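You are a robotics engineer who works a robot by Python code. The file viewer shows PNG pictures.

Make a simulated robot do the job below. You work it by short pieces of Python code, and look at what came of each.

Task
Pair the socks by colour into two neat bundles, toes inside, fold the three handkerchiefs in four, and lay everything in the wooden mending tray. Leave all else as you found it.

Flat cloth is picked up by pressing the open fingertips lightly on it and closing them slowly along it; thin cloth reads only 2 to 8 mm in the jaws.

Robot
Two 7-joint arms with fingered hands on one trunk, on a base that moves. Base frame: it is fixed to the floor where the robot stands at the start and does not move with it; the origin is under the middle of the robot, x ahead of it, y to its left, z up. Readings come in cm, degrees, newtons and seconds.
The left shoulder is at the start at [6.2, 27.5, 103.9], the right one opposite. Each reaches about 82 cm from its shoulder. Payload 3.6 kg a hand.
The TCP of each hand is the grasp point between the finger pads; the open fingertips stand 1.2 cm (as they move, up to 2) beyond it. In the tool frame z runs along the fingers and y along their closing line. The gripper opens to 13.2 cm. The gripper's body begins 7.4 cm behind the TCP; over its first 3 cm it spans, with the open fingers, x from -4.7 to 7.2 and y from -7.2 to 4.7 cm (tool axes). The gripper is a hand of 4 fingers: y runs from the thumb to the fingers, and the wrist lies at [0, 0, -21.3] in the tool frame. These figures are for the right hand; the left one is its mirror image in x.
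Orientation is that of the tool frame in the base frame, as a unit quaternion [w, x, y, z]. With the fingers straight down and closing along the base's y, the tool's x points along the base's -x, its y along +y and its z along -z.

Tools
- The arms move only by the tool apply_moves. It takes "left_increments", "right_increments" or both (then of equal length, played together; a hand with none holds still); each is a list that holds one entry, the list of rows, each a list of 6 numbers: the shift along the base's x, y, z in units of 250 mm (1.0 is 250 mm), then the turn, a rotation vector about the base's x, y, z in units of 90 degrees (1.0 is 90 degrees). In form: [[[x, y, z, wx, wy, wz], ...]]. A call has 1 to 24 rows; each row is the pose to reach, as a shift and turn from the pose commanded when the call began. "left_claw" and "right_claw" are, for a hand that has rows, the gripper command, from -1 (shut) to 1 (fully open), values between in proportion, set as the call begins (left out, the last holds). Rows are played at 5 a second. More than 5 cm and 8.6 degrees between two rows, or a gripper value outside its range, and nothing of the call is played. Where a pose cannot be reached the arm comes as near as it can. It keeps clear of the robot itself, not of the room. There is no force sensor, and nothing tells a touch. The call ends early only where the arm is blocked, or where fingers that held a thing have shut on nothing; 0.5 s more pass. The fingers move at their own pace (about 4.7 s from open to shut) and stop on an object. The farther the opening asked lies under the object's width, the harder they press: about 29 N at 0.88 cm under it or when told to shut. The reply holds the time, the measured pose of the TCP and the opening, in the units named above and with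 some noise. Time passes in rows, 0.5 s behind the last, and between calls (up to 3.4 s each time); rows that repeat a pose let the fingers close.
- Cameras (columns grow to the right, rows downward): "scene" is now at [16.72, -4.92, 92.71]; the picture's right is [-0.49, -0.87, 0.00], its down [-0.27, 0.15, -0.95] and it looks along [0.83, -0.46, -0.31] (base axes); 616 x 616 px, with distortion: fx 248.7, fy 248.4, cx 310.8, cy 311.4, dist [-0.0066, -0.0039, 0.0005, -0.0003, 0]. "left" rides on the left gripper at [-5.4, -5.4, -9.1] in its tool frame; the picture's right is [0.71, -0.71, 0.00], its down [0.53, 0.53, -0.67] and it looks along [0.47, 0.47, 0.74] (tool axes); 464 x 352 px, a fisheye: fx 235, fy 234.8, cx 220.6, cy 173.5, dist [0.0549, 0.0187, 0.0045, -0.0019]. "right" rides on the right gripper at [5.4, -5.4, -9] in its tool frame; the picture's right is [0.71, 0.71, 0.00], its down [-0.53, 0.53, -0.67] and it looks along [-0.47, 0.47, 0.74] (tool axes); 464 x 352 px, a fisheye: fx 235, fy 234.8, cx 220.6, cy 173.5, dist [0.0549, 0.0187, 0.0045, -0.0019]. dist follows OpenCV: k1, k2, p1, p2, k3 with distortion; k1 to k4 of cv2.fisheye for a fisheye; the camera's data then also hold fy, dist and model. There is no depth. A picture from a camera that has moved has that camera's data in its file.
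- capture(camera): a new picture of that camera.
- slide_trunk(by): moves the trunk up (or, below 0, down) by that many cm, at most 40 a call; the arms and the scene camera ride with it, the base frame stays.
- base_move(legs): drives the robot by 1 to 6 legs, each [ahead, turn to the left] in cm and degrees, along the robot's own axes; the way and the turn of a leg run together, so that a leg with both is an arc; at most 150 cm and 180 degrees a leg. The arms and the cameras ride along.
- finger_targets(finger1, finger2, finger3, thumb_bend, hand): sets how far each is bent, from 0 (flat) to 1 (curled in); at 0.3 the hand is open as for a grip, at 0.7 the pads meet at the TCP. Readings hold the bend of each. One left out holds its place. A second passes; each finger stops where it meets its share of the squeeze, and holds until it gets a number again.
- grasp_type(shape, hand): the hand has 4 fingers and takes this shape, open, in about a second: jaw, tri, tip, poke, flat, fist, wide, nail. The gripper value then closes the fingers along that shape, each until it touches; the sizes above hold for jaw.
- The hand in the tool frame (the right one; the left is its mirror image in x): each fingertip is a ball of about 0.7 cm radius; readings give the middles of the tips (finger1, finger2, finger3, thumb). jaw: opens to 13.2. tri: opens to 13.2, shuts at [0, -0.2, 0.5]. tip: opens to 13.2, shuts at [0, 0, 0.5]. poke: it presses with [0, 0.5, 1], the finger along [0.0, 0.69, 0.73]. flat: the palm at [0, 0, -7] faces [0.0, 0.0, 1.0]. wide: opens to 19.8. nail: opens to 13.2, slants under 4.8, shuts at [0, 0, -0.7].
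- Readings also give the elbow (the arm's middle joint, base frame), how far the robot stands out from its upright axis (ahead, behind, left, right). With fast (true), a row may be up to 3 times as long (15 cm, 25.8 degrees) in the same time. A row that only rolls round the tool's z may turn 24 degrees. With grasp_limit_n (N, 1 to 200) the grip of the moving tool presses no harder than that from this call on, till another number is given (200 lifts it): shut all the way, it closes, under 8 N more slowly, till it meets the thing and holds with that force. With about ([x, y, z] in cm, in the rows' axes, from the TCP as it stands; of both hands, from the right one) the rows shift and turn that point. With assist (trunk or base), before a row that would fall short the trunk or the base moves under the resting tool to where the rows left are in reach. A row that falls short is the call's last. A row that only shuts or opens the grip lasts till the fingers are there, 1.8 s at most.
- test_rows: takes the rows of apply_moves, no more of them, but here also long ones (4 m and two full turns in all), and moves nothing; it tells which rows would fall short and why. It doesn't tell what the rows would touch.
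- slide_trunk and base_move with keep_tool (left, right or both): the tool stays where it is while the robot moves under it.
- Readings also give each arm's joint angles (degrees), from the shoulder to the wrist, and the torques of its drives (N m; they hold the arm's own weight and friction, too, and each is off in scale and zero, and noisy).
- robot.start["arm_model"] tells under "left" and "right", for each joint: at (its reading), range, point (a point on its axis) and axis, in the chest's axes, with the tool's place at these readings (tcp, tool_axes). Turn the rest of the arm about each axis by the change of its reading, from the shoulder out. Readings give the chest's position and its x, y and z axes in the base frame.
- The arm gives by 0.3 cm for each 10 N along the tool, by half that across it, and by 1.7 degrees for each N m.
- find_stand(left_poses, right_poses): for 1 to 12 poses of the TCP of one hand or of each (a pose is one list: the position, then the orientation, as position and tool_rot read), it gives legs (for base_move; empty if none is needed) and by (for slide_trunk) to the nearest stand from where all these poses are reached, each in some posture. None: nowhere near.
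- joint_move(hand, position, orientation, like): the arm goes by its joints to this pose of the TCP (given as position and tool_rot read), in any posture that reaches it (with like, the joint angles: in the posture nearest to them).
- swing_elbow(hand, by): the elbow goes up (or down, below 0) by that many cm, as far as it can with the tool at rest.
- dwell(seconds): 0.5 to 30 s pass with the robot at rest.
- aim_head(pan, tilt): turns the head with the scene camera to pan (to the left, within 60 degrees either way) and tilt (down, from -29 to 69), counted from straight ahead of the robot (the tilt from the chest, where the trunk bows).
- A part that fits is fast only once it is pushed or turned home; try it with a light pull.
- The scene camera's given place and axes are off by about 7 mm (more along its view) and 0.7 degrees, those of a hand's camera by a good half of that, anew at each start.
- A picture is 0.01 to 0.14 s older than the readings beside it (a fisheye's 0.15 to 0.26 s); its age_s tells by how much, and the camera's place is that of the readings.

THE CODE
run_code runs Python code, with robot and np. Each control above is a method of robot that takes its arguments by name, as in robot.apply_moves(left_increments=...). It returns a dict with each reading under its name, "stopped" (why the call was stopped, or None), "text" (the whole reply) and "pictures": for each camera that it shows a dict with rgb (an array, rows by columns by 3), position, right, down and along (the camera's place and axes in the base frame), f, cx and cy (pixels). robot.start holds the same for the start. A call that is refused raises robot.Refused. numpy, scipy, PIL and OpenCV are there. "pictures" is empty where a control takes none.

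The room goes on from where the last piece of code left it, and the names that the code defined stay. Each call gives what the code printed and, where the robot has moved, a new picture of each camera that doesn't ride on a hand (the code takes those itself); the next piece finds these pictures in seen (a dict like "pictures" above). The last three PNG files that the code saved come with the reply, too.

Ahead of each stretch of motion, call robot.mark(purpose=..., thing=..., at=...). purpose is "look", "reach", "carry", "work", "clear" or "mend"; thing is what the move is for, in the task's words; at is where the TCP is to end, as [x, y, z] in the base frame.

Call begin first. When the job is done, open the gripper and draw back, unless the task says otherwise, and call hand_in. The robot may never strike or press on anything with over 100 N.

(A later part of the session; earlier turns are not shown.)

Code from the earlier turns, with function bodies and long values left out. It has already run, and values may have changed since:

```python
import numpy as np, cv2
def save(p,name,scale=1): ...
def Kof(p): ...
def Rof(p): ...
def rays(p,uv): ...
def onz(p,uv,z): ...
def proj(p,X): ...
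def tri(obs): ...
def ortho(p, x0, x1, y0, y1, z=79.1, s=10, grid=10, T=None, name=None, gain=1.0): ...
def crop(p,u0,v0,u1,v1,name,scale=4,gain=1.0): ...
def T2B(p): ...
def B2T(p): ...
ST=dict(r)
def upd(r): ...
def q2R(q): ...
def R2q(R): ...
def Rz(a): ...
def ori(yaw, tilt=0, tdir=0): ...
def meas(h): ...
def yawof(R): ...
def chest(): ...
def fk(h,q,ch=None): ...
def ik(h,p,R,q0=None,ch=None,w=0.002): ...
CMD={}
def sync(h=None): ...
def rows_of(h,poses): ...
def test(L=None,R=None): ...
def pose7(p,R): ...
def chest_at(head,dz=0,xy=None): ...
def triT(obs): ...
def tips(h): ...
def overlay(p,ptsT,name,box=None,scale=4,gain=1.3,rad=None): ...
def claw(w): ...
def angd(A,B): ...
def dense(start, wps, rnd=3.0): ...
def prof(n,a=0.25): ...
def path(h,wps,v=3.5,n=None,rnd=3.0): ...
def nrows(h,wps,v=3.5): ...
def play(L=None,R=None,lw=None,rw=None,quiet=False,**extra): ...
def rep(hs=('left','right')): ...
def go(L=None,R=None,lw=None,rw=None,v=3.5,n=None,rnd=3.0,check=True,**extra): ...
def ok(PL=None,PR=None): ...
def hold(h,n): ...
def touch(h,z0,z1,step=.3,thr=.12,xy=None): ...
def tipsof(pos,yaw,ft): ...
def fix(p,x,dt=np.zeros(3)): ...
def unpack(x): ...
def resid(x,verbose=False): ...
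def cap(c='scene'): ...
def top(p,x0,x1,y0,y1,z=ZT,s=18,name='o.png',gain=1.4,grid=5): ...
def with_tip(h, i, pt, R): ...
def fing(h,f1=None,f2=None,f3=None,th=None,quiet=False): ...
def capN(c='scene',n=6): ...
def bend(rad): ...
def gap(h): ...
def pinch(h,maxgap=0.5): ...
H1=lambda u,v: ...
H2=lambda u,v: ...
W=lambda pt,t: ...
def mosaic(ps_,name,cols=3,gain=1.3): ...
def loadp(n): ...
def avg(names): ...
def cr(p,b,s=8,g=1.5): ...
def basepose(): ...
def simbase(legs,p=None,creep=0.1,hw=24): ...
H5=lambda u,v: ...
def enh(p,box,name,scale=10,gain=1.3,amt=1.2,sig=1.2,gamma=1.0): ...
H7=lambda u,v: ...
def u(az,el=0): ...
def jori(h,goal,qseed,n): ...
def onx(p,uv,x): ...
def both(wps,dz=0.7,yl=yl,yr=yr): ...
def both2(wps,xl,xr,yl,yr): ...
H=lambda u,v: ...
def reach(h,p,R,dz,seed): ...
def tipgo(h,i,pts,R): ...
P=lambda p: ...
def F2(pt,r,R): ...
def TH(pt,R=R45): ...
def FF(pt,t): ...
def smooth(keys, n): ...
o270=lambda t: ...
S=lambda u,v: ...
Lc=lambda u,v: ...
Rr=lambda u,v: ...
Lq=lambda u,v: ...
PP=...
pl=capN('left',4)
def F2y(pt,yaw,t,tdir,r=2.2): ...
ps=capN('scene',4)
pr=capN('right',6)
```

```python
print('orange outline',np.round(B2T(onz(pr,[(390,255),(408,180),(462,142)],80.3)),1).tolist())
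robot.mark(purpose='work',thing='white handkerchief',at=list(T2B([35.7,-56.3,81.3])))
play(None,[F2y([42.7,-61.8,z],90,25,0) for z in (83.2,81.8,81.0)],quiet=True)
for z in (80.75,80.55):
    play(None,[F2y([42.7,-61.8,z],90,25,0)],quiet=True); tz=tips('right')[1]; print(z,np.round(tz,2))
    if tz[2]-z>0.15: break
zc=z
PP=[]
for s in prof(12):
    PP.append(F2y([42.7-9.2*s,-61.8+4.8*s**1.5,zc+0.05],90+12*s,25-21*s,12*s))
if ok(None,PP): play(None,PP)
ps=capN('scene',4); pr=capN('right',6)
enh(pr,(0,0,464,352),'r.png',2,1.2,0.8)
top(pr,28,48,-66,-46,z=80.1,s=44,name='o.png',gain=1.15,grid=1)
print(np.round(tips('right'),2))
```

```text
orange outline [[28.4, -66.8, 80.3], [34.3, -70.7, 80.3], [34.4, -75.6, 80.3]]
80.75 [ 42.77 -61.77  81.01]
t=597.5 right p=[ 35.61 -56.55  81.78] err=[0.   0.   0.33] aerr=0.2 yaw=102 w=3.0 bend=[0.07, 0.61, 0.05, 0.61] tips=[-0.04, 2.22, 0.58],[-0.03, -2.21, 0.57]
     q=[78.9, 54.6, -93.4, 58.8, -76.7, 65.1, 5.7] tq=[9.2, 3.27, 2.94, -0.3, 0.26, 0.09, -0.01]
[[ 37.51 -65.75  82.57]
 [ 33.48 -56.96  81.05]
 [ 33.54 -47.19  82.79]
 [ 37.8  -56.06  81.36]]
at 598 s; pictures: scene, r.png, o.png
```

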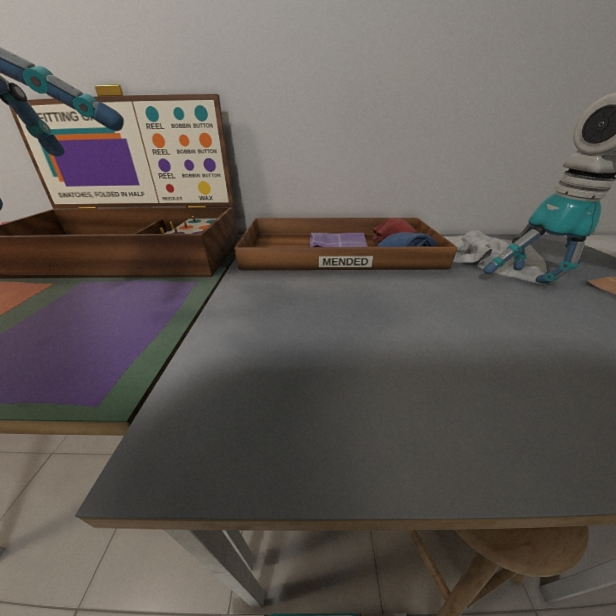

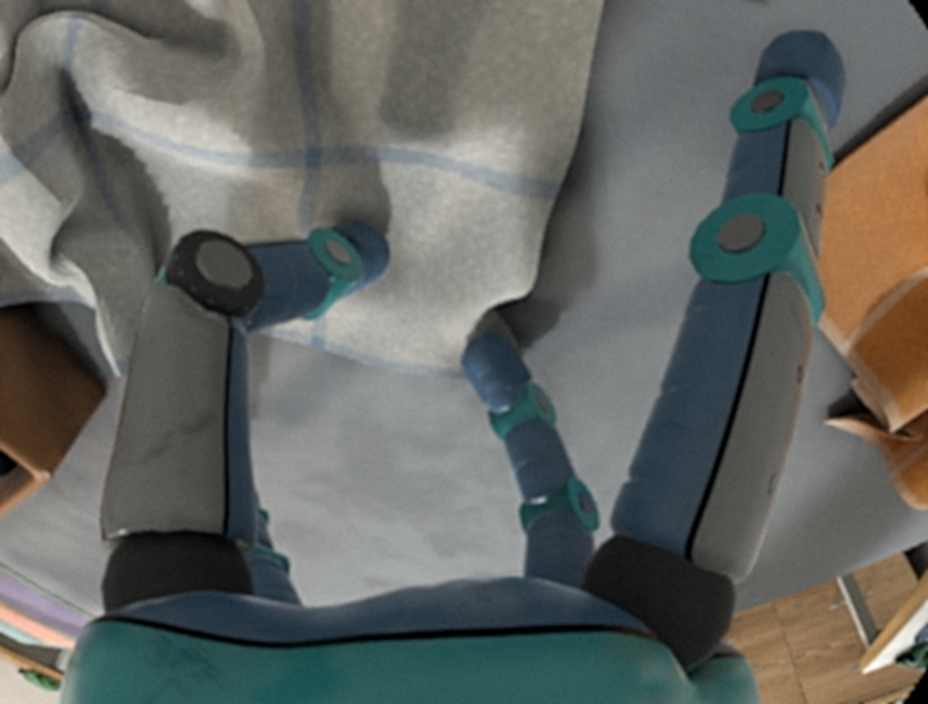

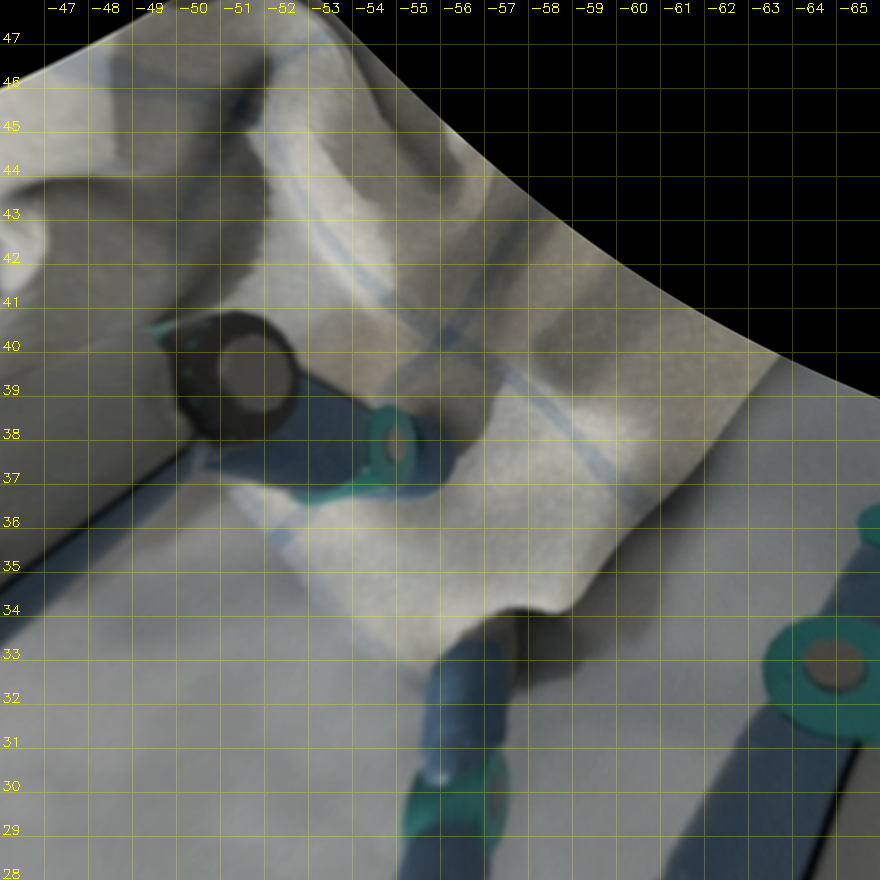

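```python
robot.mark(purpose='reach',thing='white handkerchief',at=list(T2B([35.6,-56.6,81.4])))
Rw=ori(100)
play(None,[([35.6,-56.6,81.42],ori(101,1.5,12)),([35.6,-56.6,81.35],Rw)],quiet=True)
play(None,hold('right',10),rw=0)
go(R=[([35.0,-56.3,88],Rw)],v=1.5)
ps=capN('scene',3); pr=capN('right',4)
enh(pr,(0,0,464,352),'r.png',2,1.2,0.8)
enh(ps,(430,150,616,310),'s.png',5,1.3,0.8)
```

```text
t=601.9 right p=[ 35.67 -56.5   81.76] err=[0.07 0.1  0.41] aerr=0.4 yaw=100 w=0.0 bend=[0.26, 0.69, 0.27, 0.7] tips=[-0.02, 0.68, 0.56],[-0.02, -0.58, 0.58]
     q=[79.4, 51.1, -93.7, 52.6, -75.1, 69.8, 4.7] tq=[8.92, 4.21, 2.37, -0.5, 0.03, 0.25, 0.02]
t=604.1 right p=[ 34.98 -56.31  87.85] err=[-0.02 -0.01 -0.15] aerr=0.4 yaw=100 w=0.0 bend=[0.26, 0.69, 0.27, 0.7] tips=[0.0, 0.72, 0.75],[-0.02, -0.58, 0.58]
     q=[85.0, 56.7, -92.9, 60.3, -74.9, 75.0, 8.2] tq=[12.04, 4.82, 4.35, -1.09, -0.02, -0.09, 0.04]
at 604 s; pictures: scene, r.png, s.png
```

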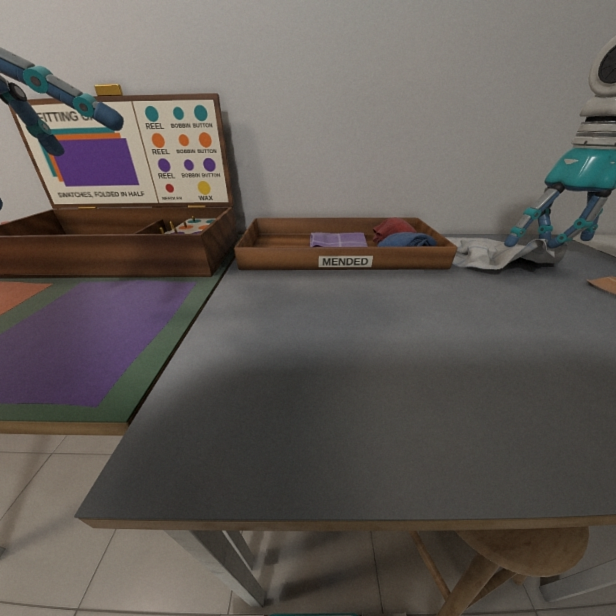

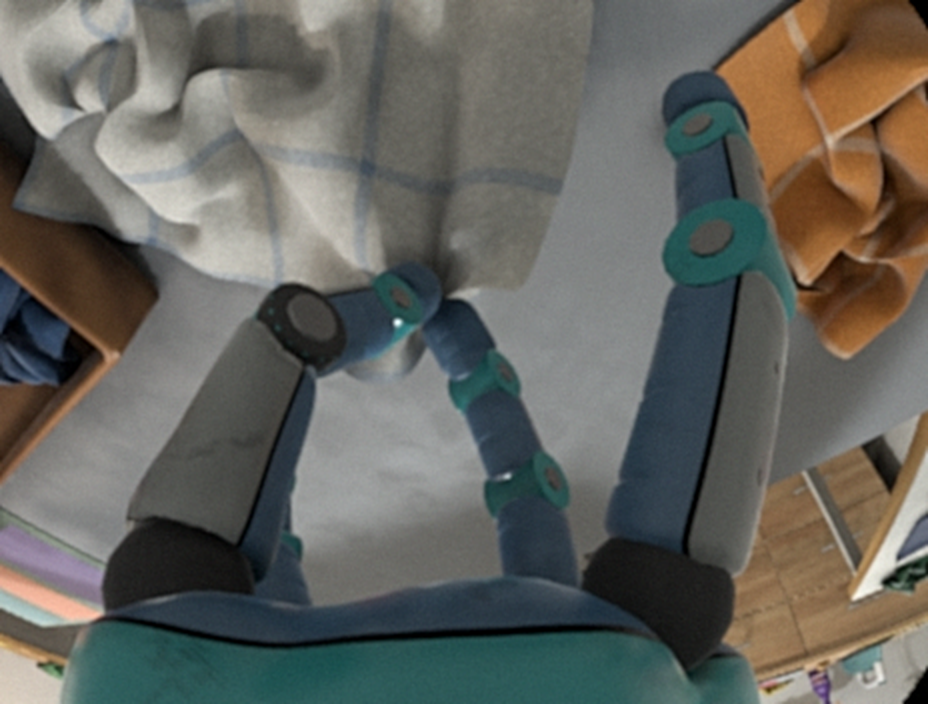

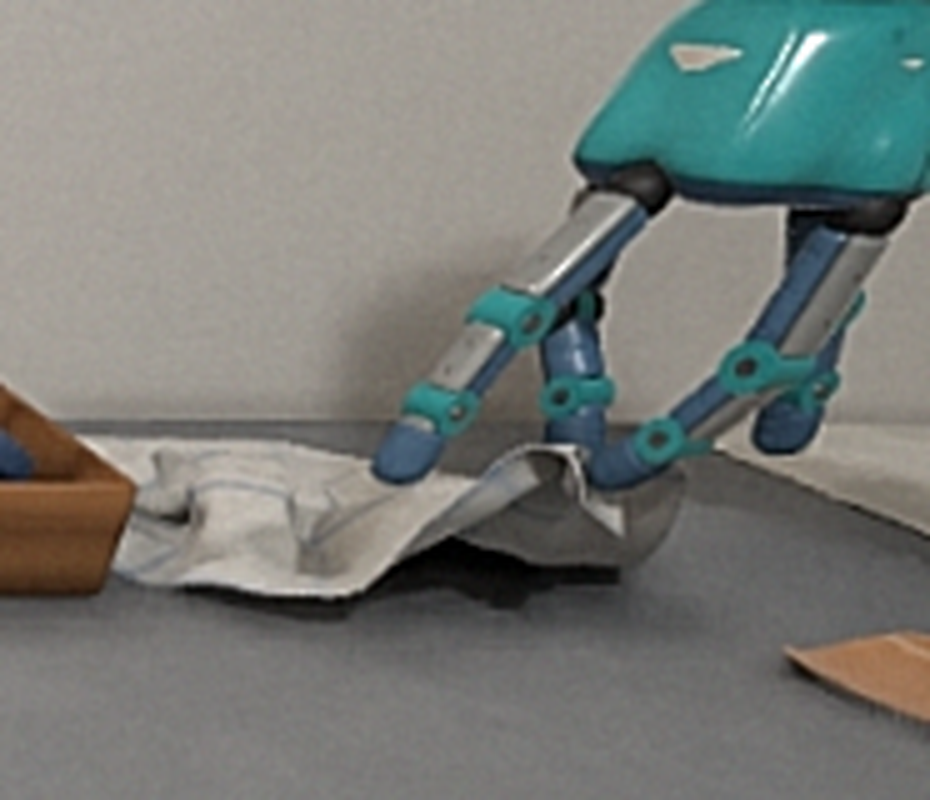

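```python
robot.mark(purpose='carry',thing='white handkerchief',at=list(T2B([25,-29,120])))
r=upd(robot.slide_trunk(by=14,keep_tool='left')); print(r['stopped']); sync()
print(CMD['left'][0],CMD['right'][0],B2T(ST['chest position']))
go(R=[([32,-52,116],ori(97,5,0)),([25,-29,120],ori(90,5,0))],v=3.0,rnd=6)
robot.dwell(seconds=1.0)
ps=capN('scene',4); pl=capN('left',4); pr=capN('right',4)
enh(ps,(280,40,520,420),'s.png',3,1.2,0.8)
enh(pl,(0,0,464,352),'l.png',2,1.2,0.8)
enh(pr,(0,0,464,352),'r.png',2,1.2,0.8)
```

```text
None
[20.2   9.03 98.87] [ 34.94 -56.34 101.78] [-23.21 -17.12 126.37]
t=611.1 right p=[ 24.97 -28.94 120.08] err=[-0.03  0.06  0.08] aerr=0.2 yaw=90 w=0.0 bend=[0.26, 0.69, 0.27, 0.7] tips=[0.0, 0.72, 0.75],[0.0, -0.61, 0.71]
     q=[101.6, 44.8, -75.2, 89.0, -77.0, 92.2, 66.1] tq=[12.1, 4.37, 5.43, -1.08, 0.04, 0.05, -0.03]
at 614 s; pictures: scene, s.png, l.png, r.png
```

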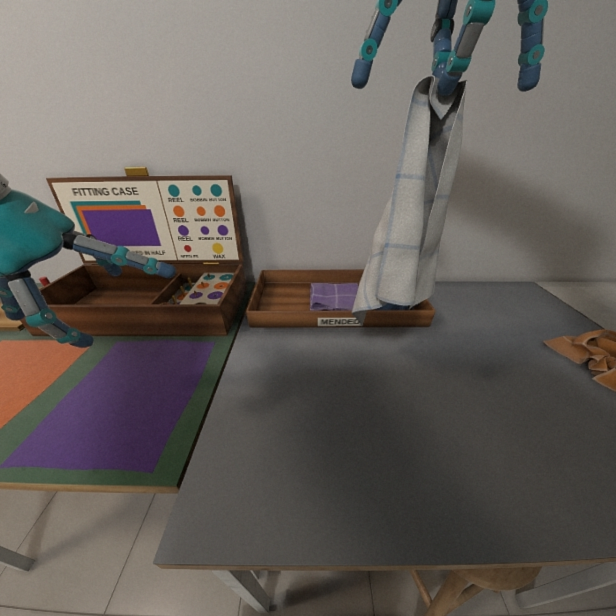

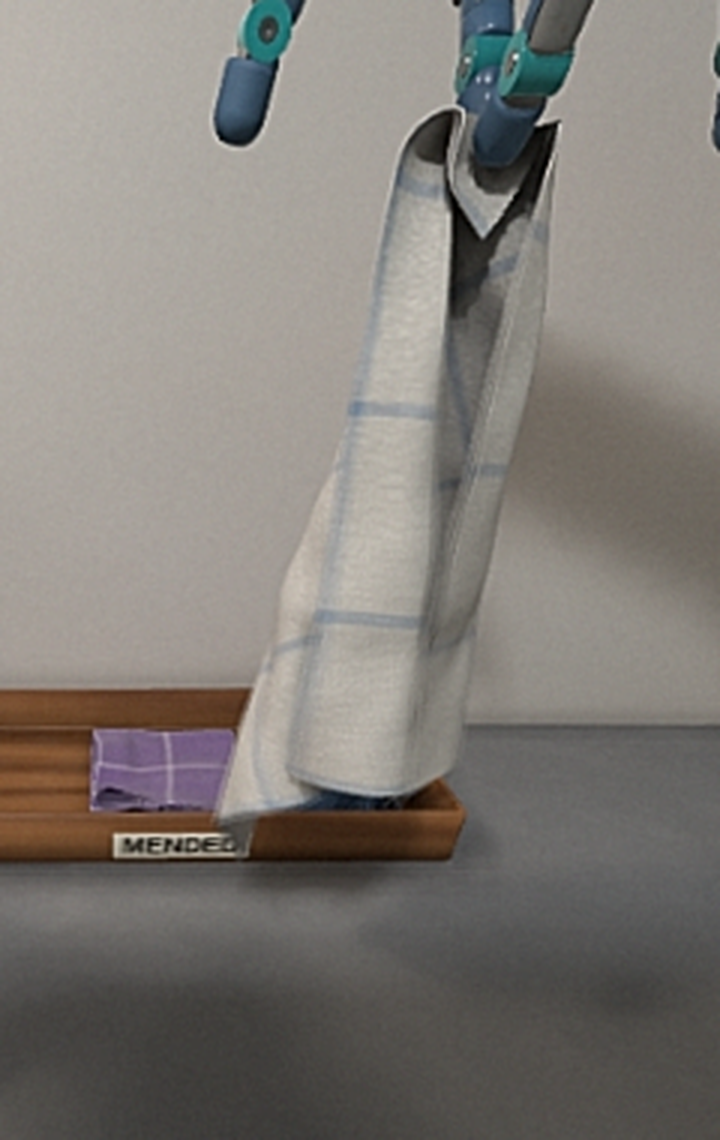

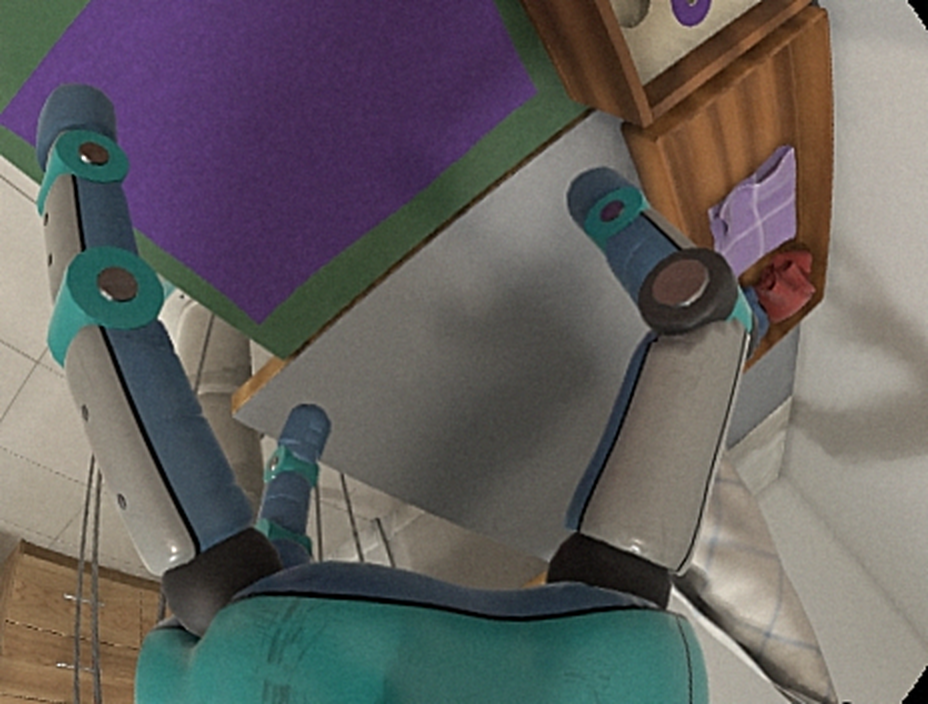

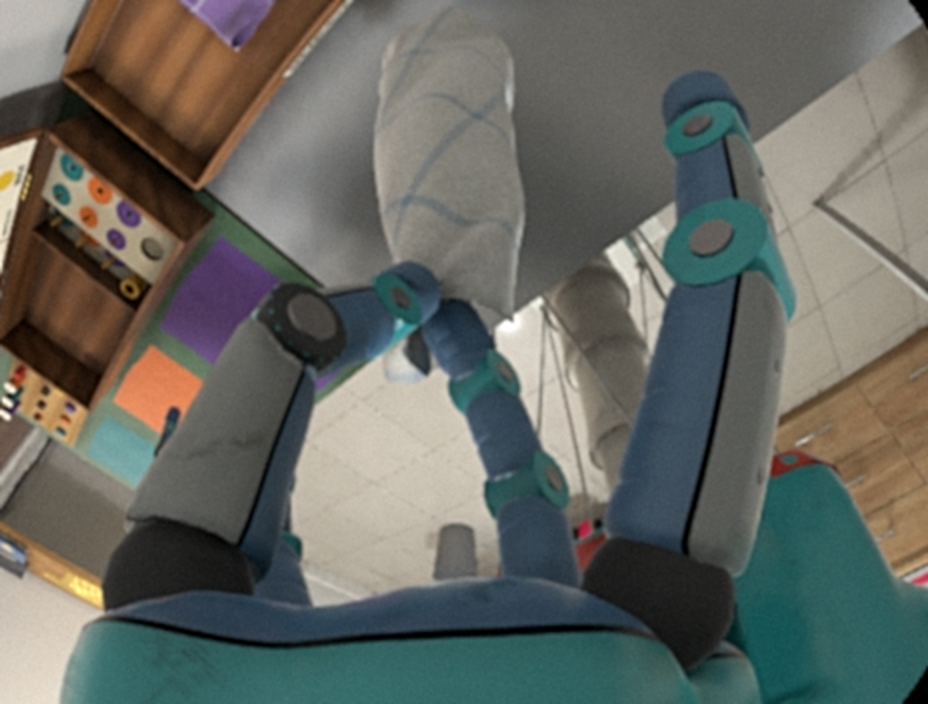

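```python
print(np.round(onx(ps,[(376.7,298.3),(386,245),(397,176)],22),1),np.round(onx(ps,[(376.7,298.3)],25),1))
RLg=ori(95,93,275)
robot.mark(purpose='reach',thing='white handkerchief',at=list(T2B([22,-24.5,100])))
go(L=[([21,2,100],ori(97,55,285)),([21,-15,99.5],RLg)],lw=4.0,v=4)
ps=capN('scene',4); pl=capN('left',4)
enh(ps,(250,100,490,360),'s.png',4,1.2,0.8)
enh(pl,(0,0,464,352),'l.png',2,1.2,0.8)
```

```text
[[ 22.  -25.3  98.2]
 [ 22.  -25.3 105.3]
 [ 22.  -25.3 112.2]] [[ 25.  -26.3  96.3]]
t=617.9 left p=[ 20.98 -15.    99.51] err=[-0.02  0.    0.01] aerr=0.4 yaw=95 w=3.96 bend=[0.06, 0.58, 0.05, 0.58] tips=[0.0, 2.52, 0.48],[-0.02, -2.55, 0.52]
     q=[33.9, 34.3, -53.8, 83.6, -24.5, 40.3, -19.9] tq=[10.67, 3.32, 4.89, 3.97, 0.3, -0.04, 0.0]
at 618 s; pictures: scene, s.png, l.png
```

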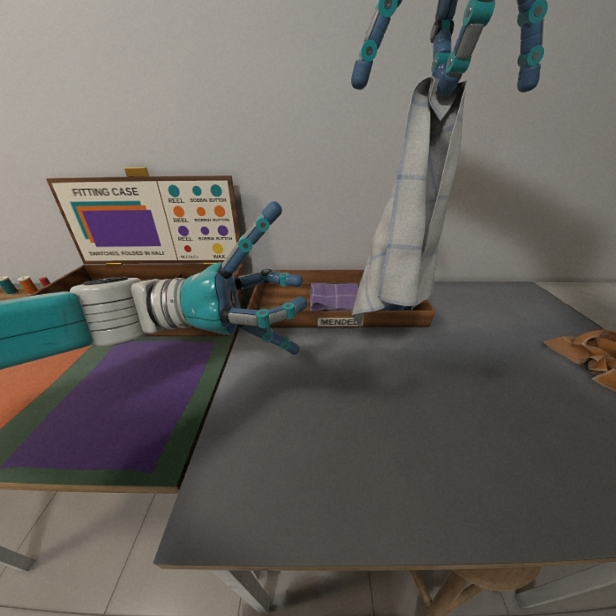

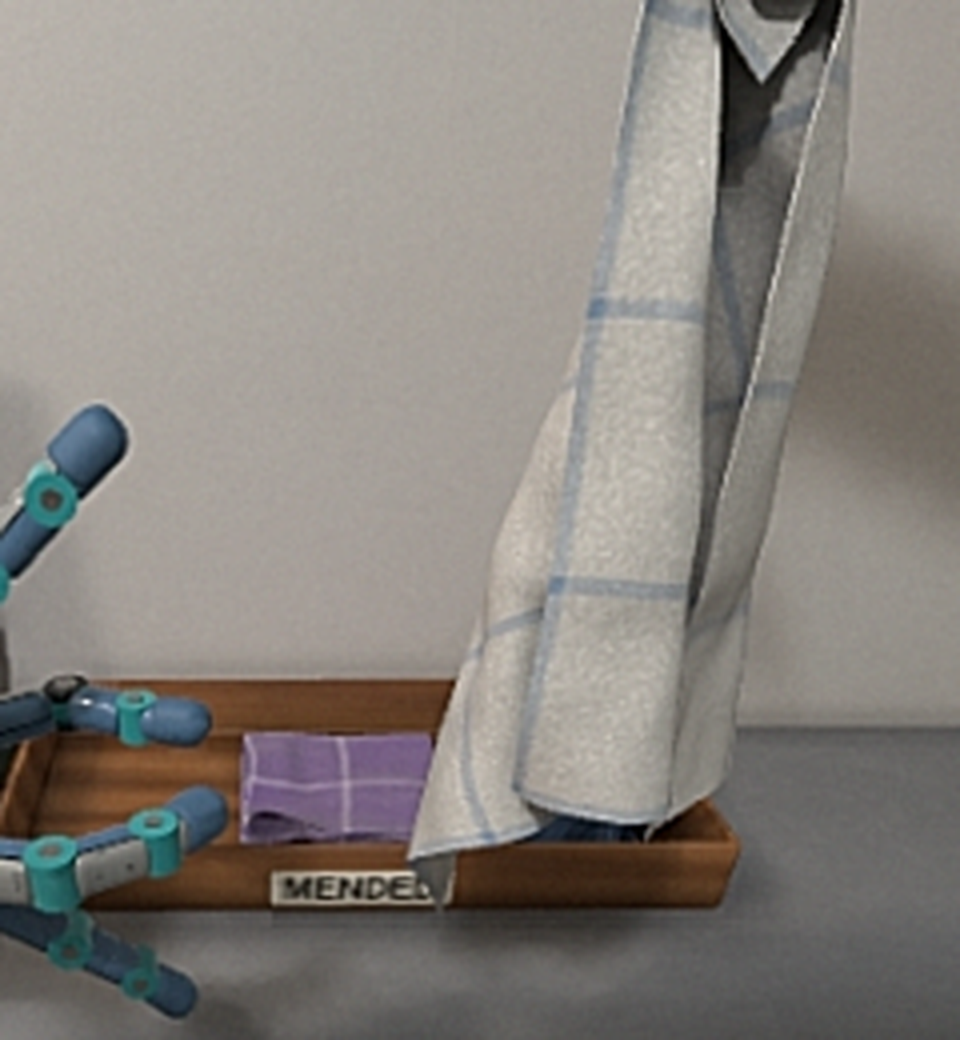

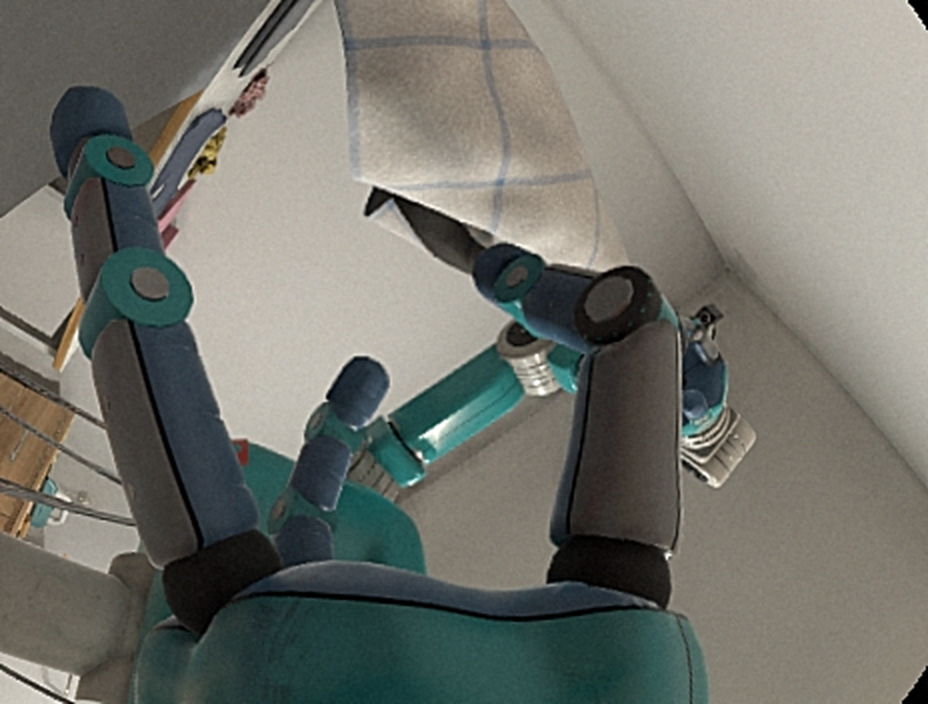

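```python
pl=capN('left',8); ps=capN('scene',8)
enh(pl,(160,60,280,160),'l.png',9,1.3,0.8)
enh(ps,(340,220,450,335),'s.png',9,1.2,0.8)
print(np.round(B2T(pl['position']),1))
for uv in [(187,111),(183,107.5),(179,90)]: print(uv,triT([(ps,(378.5,296.5)),(pl,uv)]))
```

```text
[26.2 -5.4 93.3]
(187, 111) (array([ 19.53, -24.84,  99.47]), array([0.49, 0.49]))
(183, 107.5) (array([ 19.64, -24.91,  99.17]), array([0.7, 0.7]))
(179, 90) (array([ 20.71, -25.29,  98.16]), array([0.99, 0.99]))
at 618 s; pictures: l.png, s.png
```

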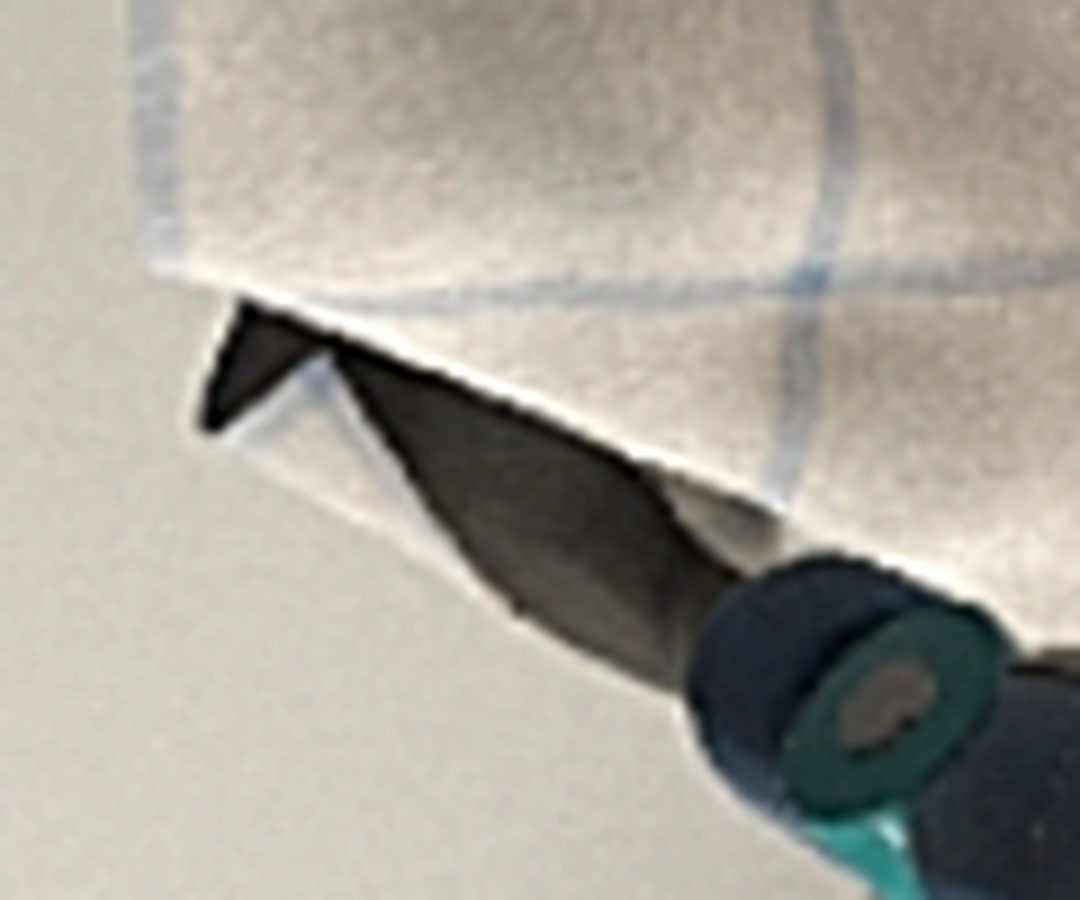

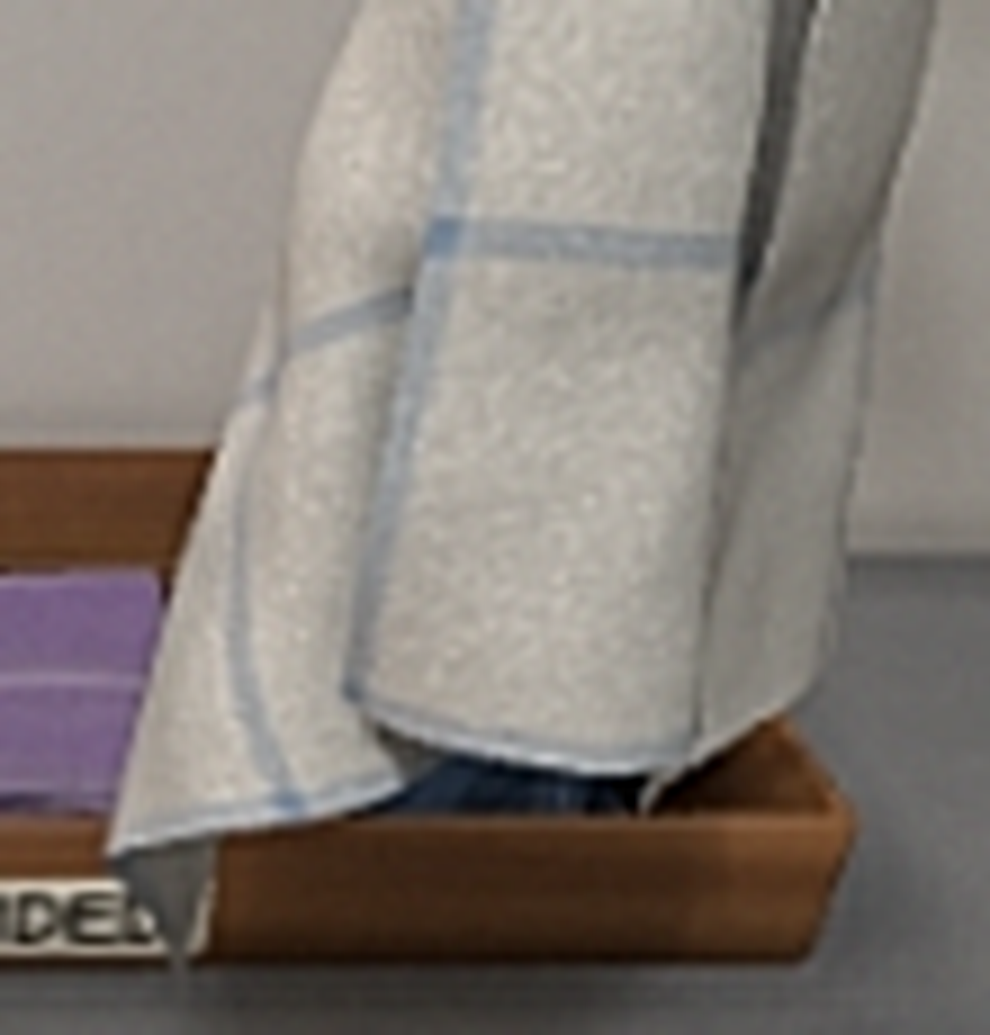

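```python
Lw=lambda u,v:(160+u/9,60+v/9); Sw=lambda u,v:(340+u/9,220+v/9)
print('corner',triT([(ps,Sw(347,695)),(pl,Lw(322,352))]))
for s in [(400,730),(480,755),(560,770),(630,772),(690,760)]:
    print('bottom',s,triT([(ps,Sw(*s)),(pl,Lw(225,442))]),triT([(ps,Sw(*s)),(pl,Lw(205,428))]))
for l in [(430,510),(470,570),(520,610)]:
    print('edge grid',l,triT([(ps,Sw(428,238)),(pl,Lw(*l))]))
print('body fold bottom',triT([(ps,Sw(110,853)),(pl,Lw(150,262))]), 'body grid', triT([(ps,Sw(290,803)),(pl,Lw(150,262))]))
print('body fold up',triT([(ps,Sw(285,348)),(pl,Lw(780,500))]))
```

```text
corner (array([ 20.64, -25.15,  99.09]), array([0.16, 0.16]))
bottom (400, 730) (array([ 19.23, -25.5 ,  99.24]), array([0.31, 0.31])) (array([ 19.26, -25.53,  99.08]), array([0.42, 0.42]))
bottom (480, 755) (array([ 18.81, -26.4 ,  99.34]), array([0.12, 0.12])) (array([ 18.84, -26.44,  99.18]), array([0.24, 0.24]))
bottom (560, 770) (array([ 18.43, -27.28,  99.49]), array([0.01, 0.01])) (array([ 18.46, -27.33,  99.32]), array([0.13, 0.13]))
bottom (630, 772) (array([ 18.14, -28.03,  99.68]), array([0.02, 0.02])) (array([ 18.18, -28.09,  99.5 ]), array([0.1, 0.1]))
bottom (690, 760) (array([ 17.95, -28.67,  99.91]), array([0.04, 0.04])) (array([ 17.98, -28.72,  99.73]), array([0.17, 0.17]))
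edge grid (430, 510) (array([ 20.52, -25.85, 103.4 ]), array([2.23, 2.23]))
edge grid (470, 570) (array([ 20.22, -25.69, 103.86]), array([1.91, 1.91]))
edge grid (520, 610) (array([ 20.15, -25.58, 104.25]), array([1.57, 1.57]))
body fold bottom (array([ 21.02, -22.21,  96.46]), array([0.07, 0.07])) body grid (array([ 20.5 , -24.58,  97.22]), array([0.3, 0.3]))
body fold up (array([ 22.79, -24.22, 103.23]), array([0.13, 0.13]))
at 618 s; pictures: none, as the robot has not moved
```

```python
RLg=ori(90,93,270)
go(L=[([18.8,-19,101.2],RLg),([18.5,-22.6,101.3],RLg)],v=2,rnd=1.5)
pl=capN('left',6); ps=capN('scene',6)
enh(pl,(130,40,330,220),'l.png',5,1.3,0.8)
enh(ps,(320,200,450,335),'s.png',8,1.2,0.8)
print(np.round(tips('left'),1))
```

```text
t=619.4 left p=[ 18.44 -22.6  101.34] err=[-0.06 -0.    0.04] aerr=0.4 yaw=90 w=3.96 bend=[0.06, 0.58, 0.05, 0.58] tips=[0.0, 2.52, 0.48],[-0.02, -2.55, 0.52]
     q=[39.2, 27.6, -58.9, 84.5, -27.0, 35.2, -16.3] tq=[10.24, 1.82, 4.84, 4.54, 0.17, -0.05, 0.0]
[[ 18.4 -22.4  91.8]
 [ 15.9 -23.1 101.4]
 [ 18.5 -21.2 110.9]
 [ 21.  -23.1 101.3]]
at 619 s; pictures: scene, l.png, s.png
```

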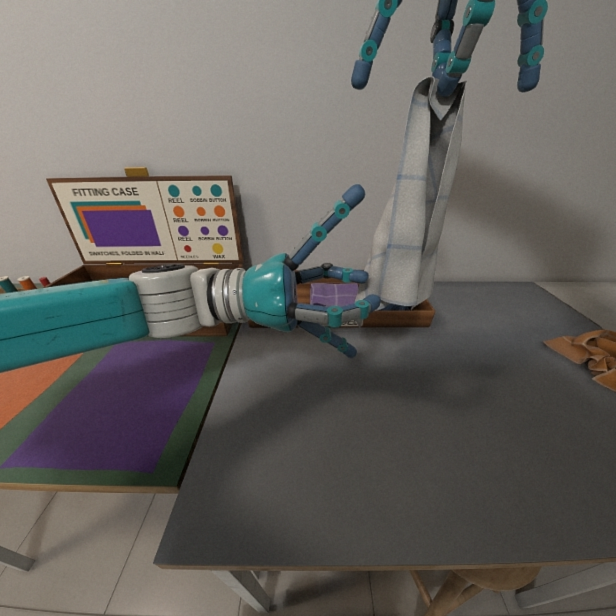

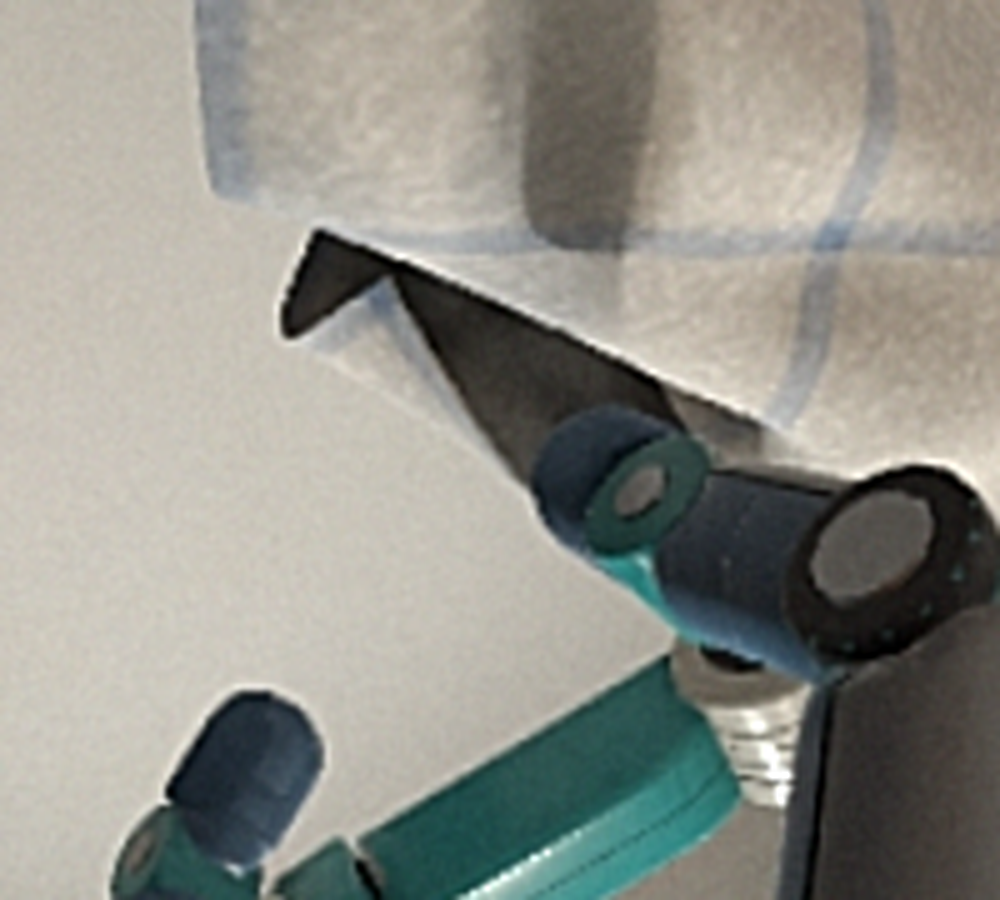

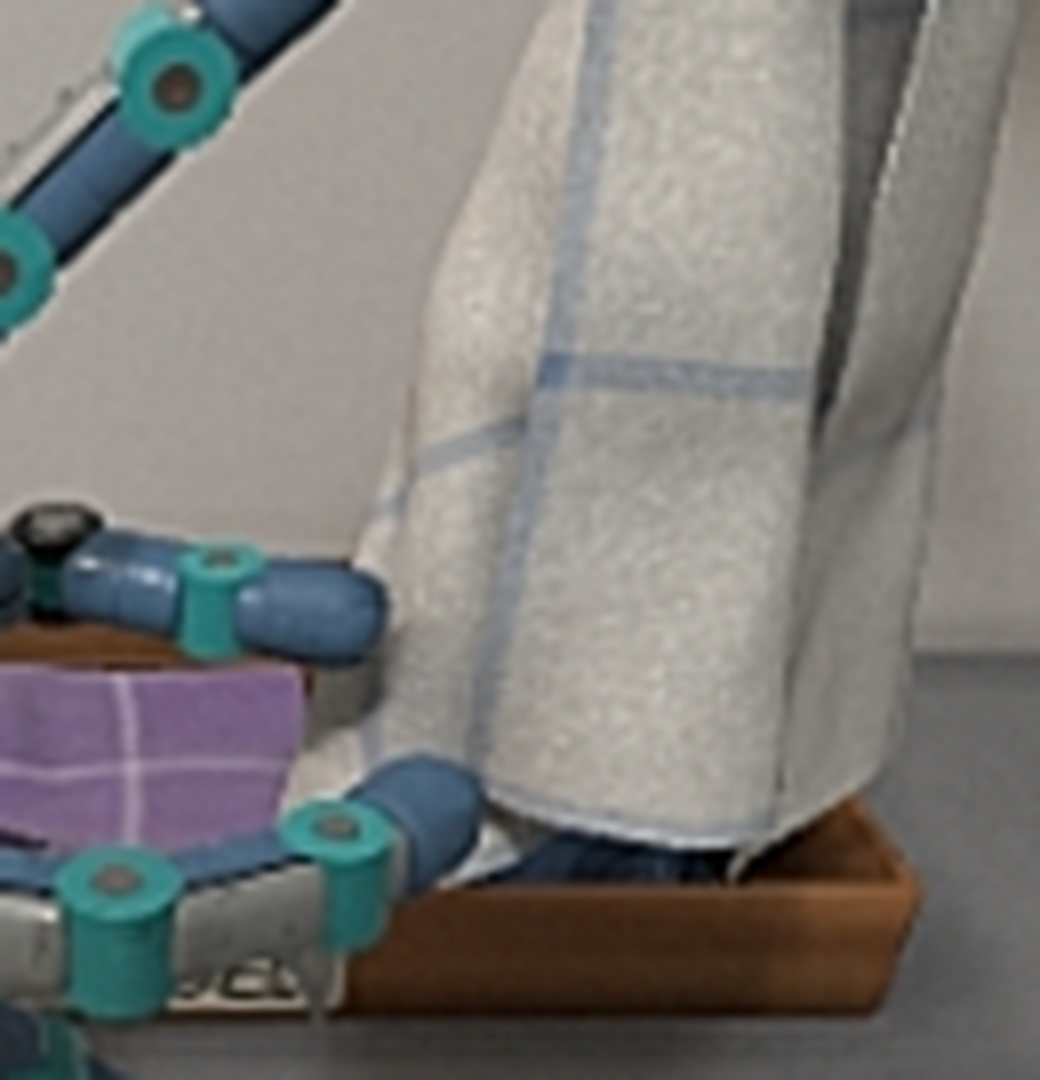

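```python
L5=lambda u,v:(130+u/5,40+v/5); S8=lambda u,v:(320+u/8,200+v/8)
print('corner',triT([(ps,(378.5,297.2)),(pl,L5(388,275))]))
for l in [(430,345),(470,410),(520,480)]:
    for s in [(490,640),(500,580),(515,500)]:
        P,e=triT([(ps,S8(*s)),(pl,L5(*l))]); 
        if e[0]<0.3: print(l,s,P,e)
print('thumb by cams',triT([(ps,S8(340,615)),(pl,L5(592,465))]))
print('body',triT([(ps,S8(415,465)),(pl,L5(780,425))]))
```

```text
corner (array([ 20.73, -25.18,  99.01]), array([0.16, 0.16]))
(520, 480) (490, 640) [ 19.98 -24.91 101.83] [0.12 0.12]
thumb by cams (array([ 21.39, -23.14, 101.35]), array([0.29, 0.29]))
body (array([ 22.83, -24.34, 103.17]), array([0.26, 0.26]))
at 619 s; pictures: none, as the robot has not moved
```

```python
go(L=[([18.4,-26.3,101.3],RLg)],v=1.0)
pl=capN('left',4); ps=capN('scene',4)
enh(pl,(130,40,330,220),'l.png',5,1.3,0.8)
enh(ps,(320,200,450,335),'s.png',8,1.2,0.8)
```

```text
t=620.9 left p=[ 18.36 -26.31 101.37] err=[-0.04 -0.01  0.07] aerr=0.4 yaw=90 w=3.96 bend=[0.06, 0.58, 0.05, 0.58] tips=[0.0, 2.52, 0.48],[-0.02, -2.55, 0.52]
     q=[41.2, 22.4, -60.2, 81.4, -27.9, 32.6, -16.2] tq=[10.72, 1.88, 5.03, 4.65, 0.25, -0.02, -0.01]
at 622 s; pictures: scene, l.png, s.png
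```

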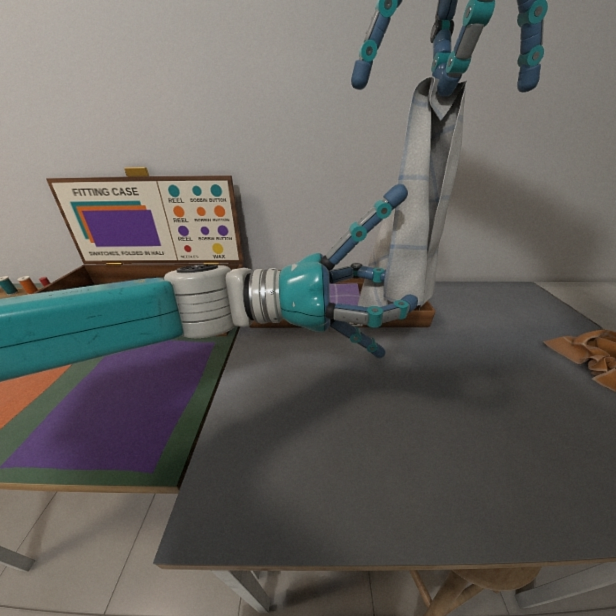

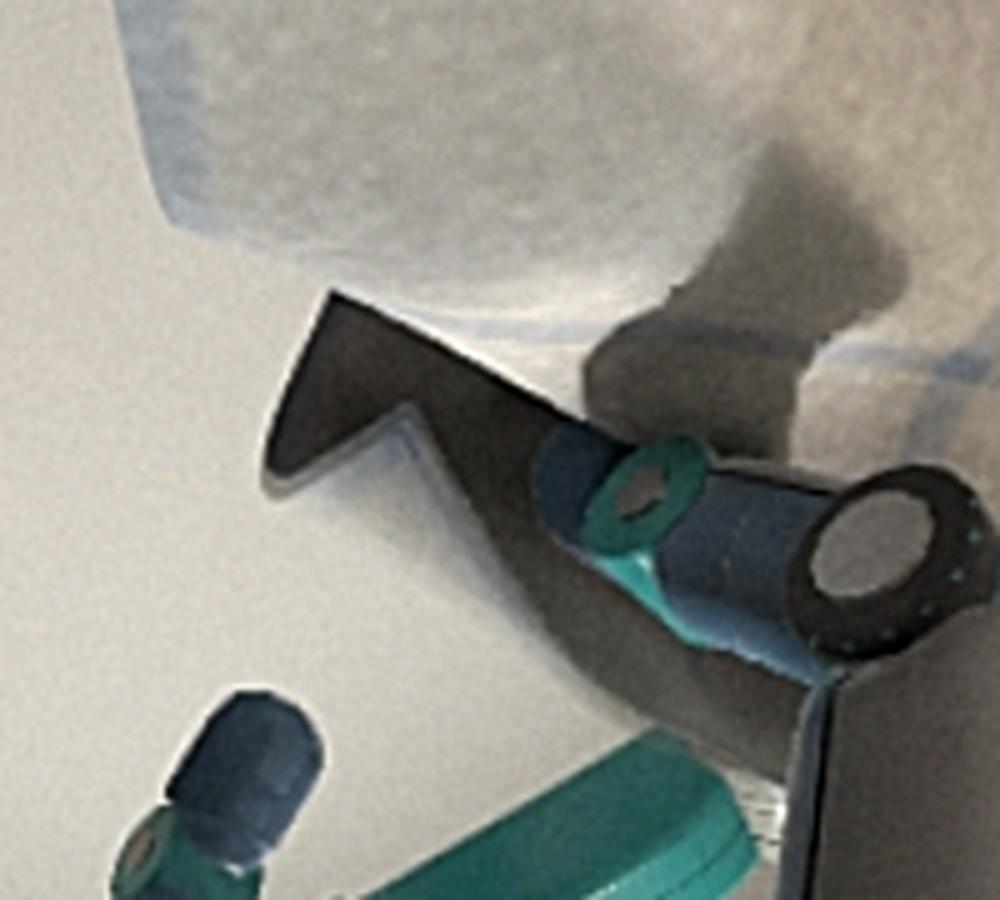

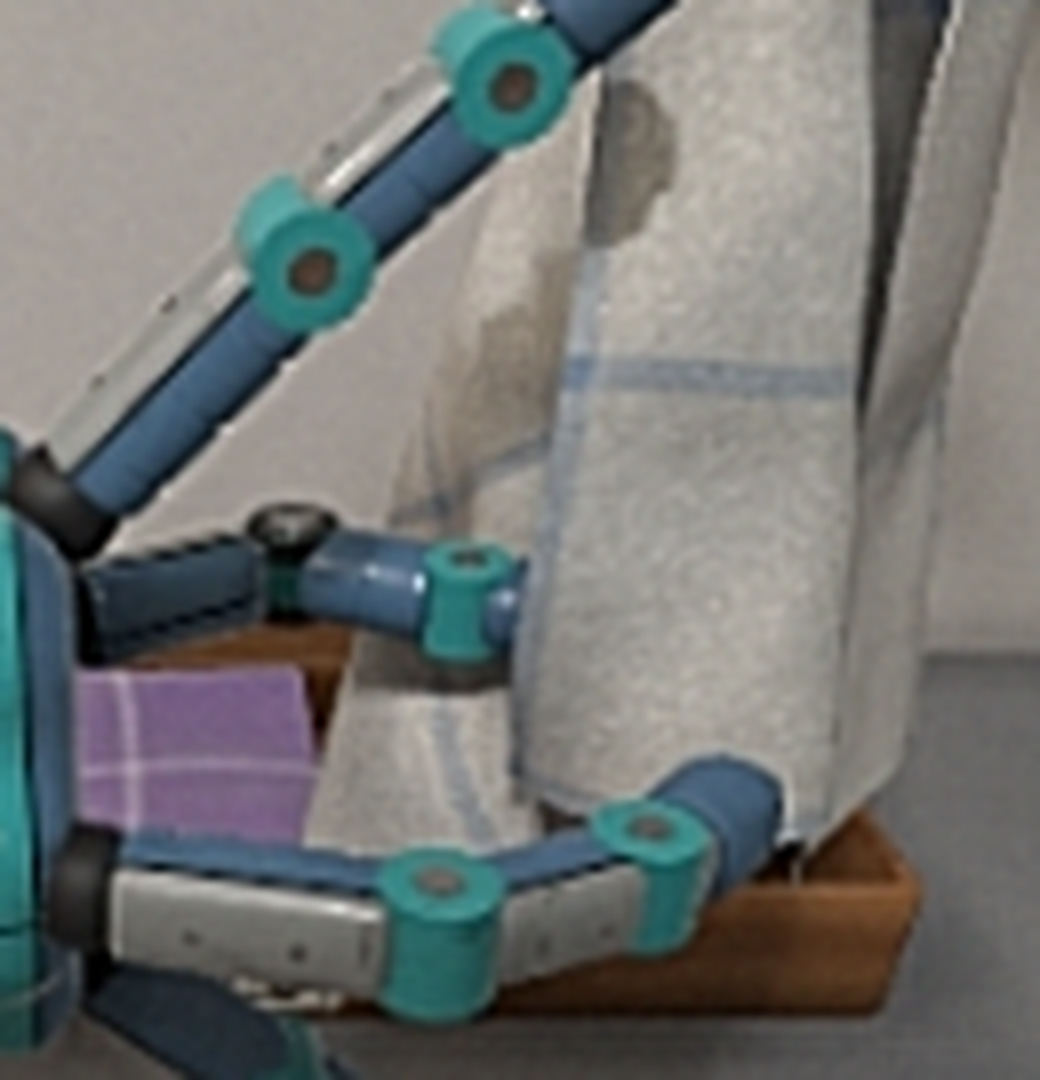

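```python
play([(np.array([18.4,-26.3-0.6*min(1,i/4),101.3]),RLg) for i in range(1,12)],None,lw=0)
pl=capN('left',4); ps=capN('scene',4)
enh(pl,(130,40,330,240),'l.png',5,1.3,0.8)
enh(ps,(320,200,450,335),'s.png',8,1.2,0.8)
```

```text
t=624.3 left p=[ 18.37 -26.93 101.32] err=[-0.03 -0.03  0.02] aerr=0.4 yaw=90 w=0.0 bend=[0.18, 0.66, 0.17, 0.7] tips=[0.03, 0.62, 0.99],[-0.04, -0.24, 0.63]
     q=[41.4, 21.5, -60.4, 80.6, -28.0, 32.4, -16.3] tq=[10.55, 0.92, 5.44, 4.2, 0.31, 0.0, 0.01]
at 625 s; pictures: scene, l.png, s.png
```

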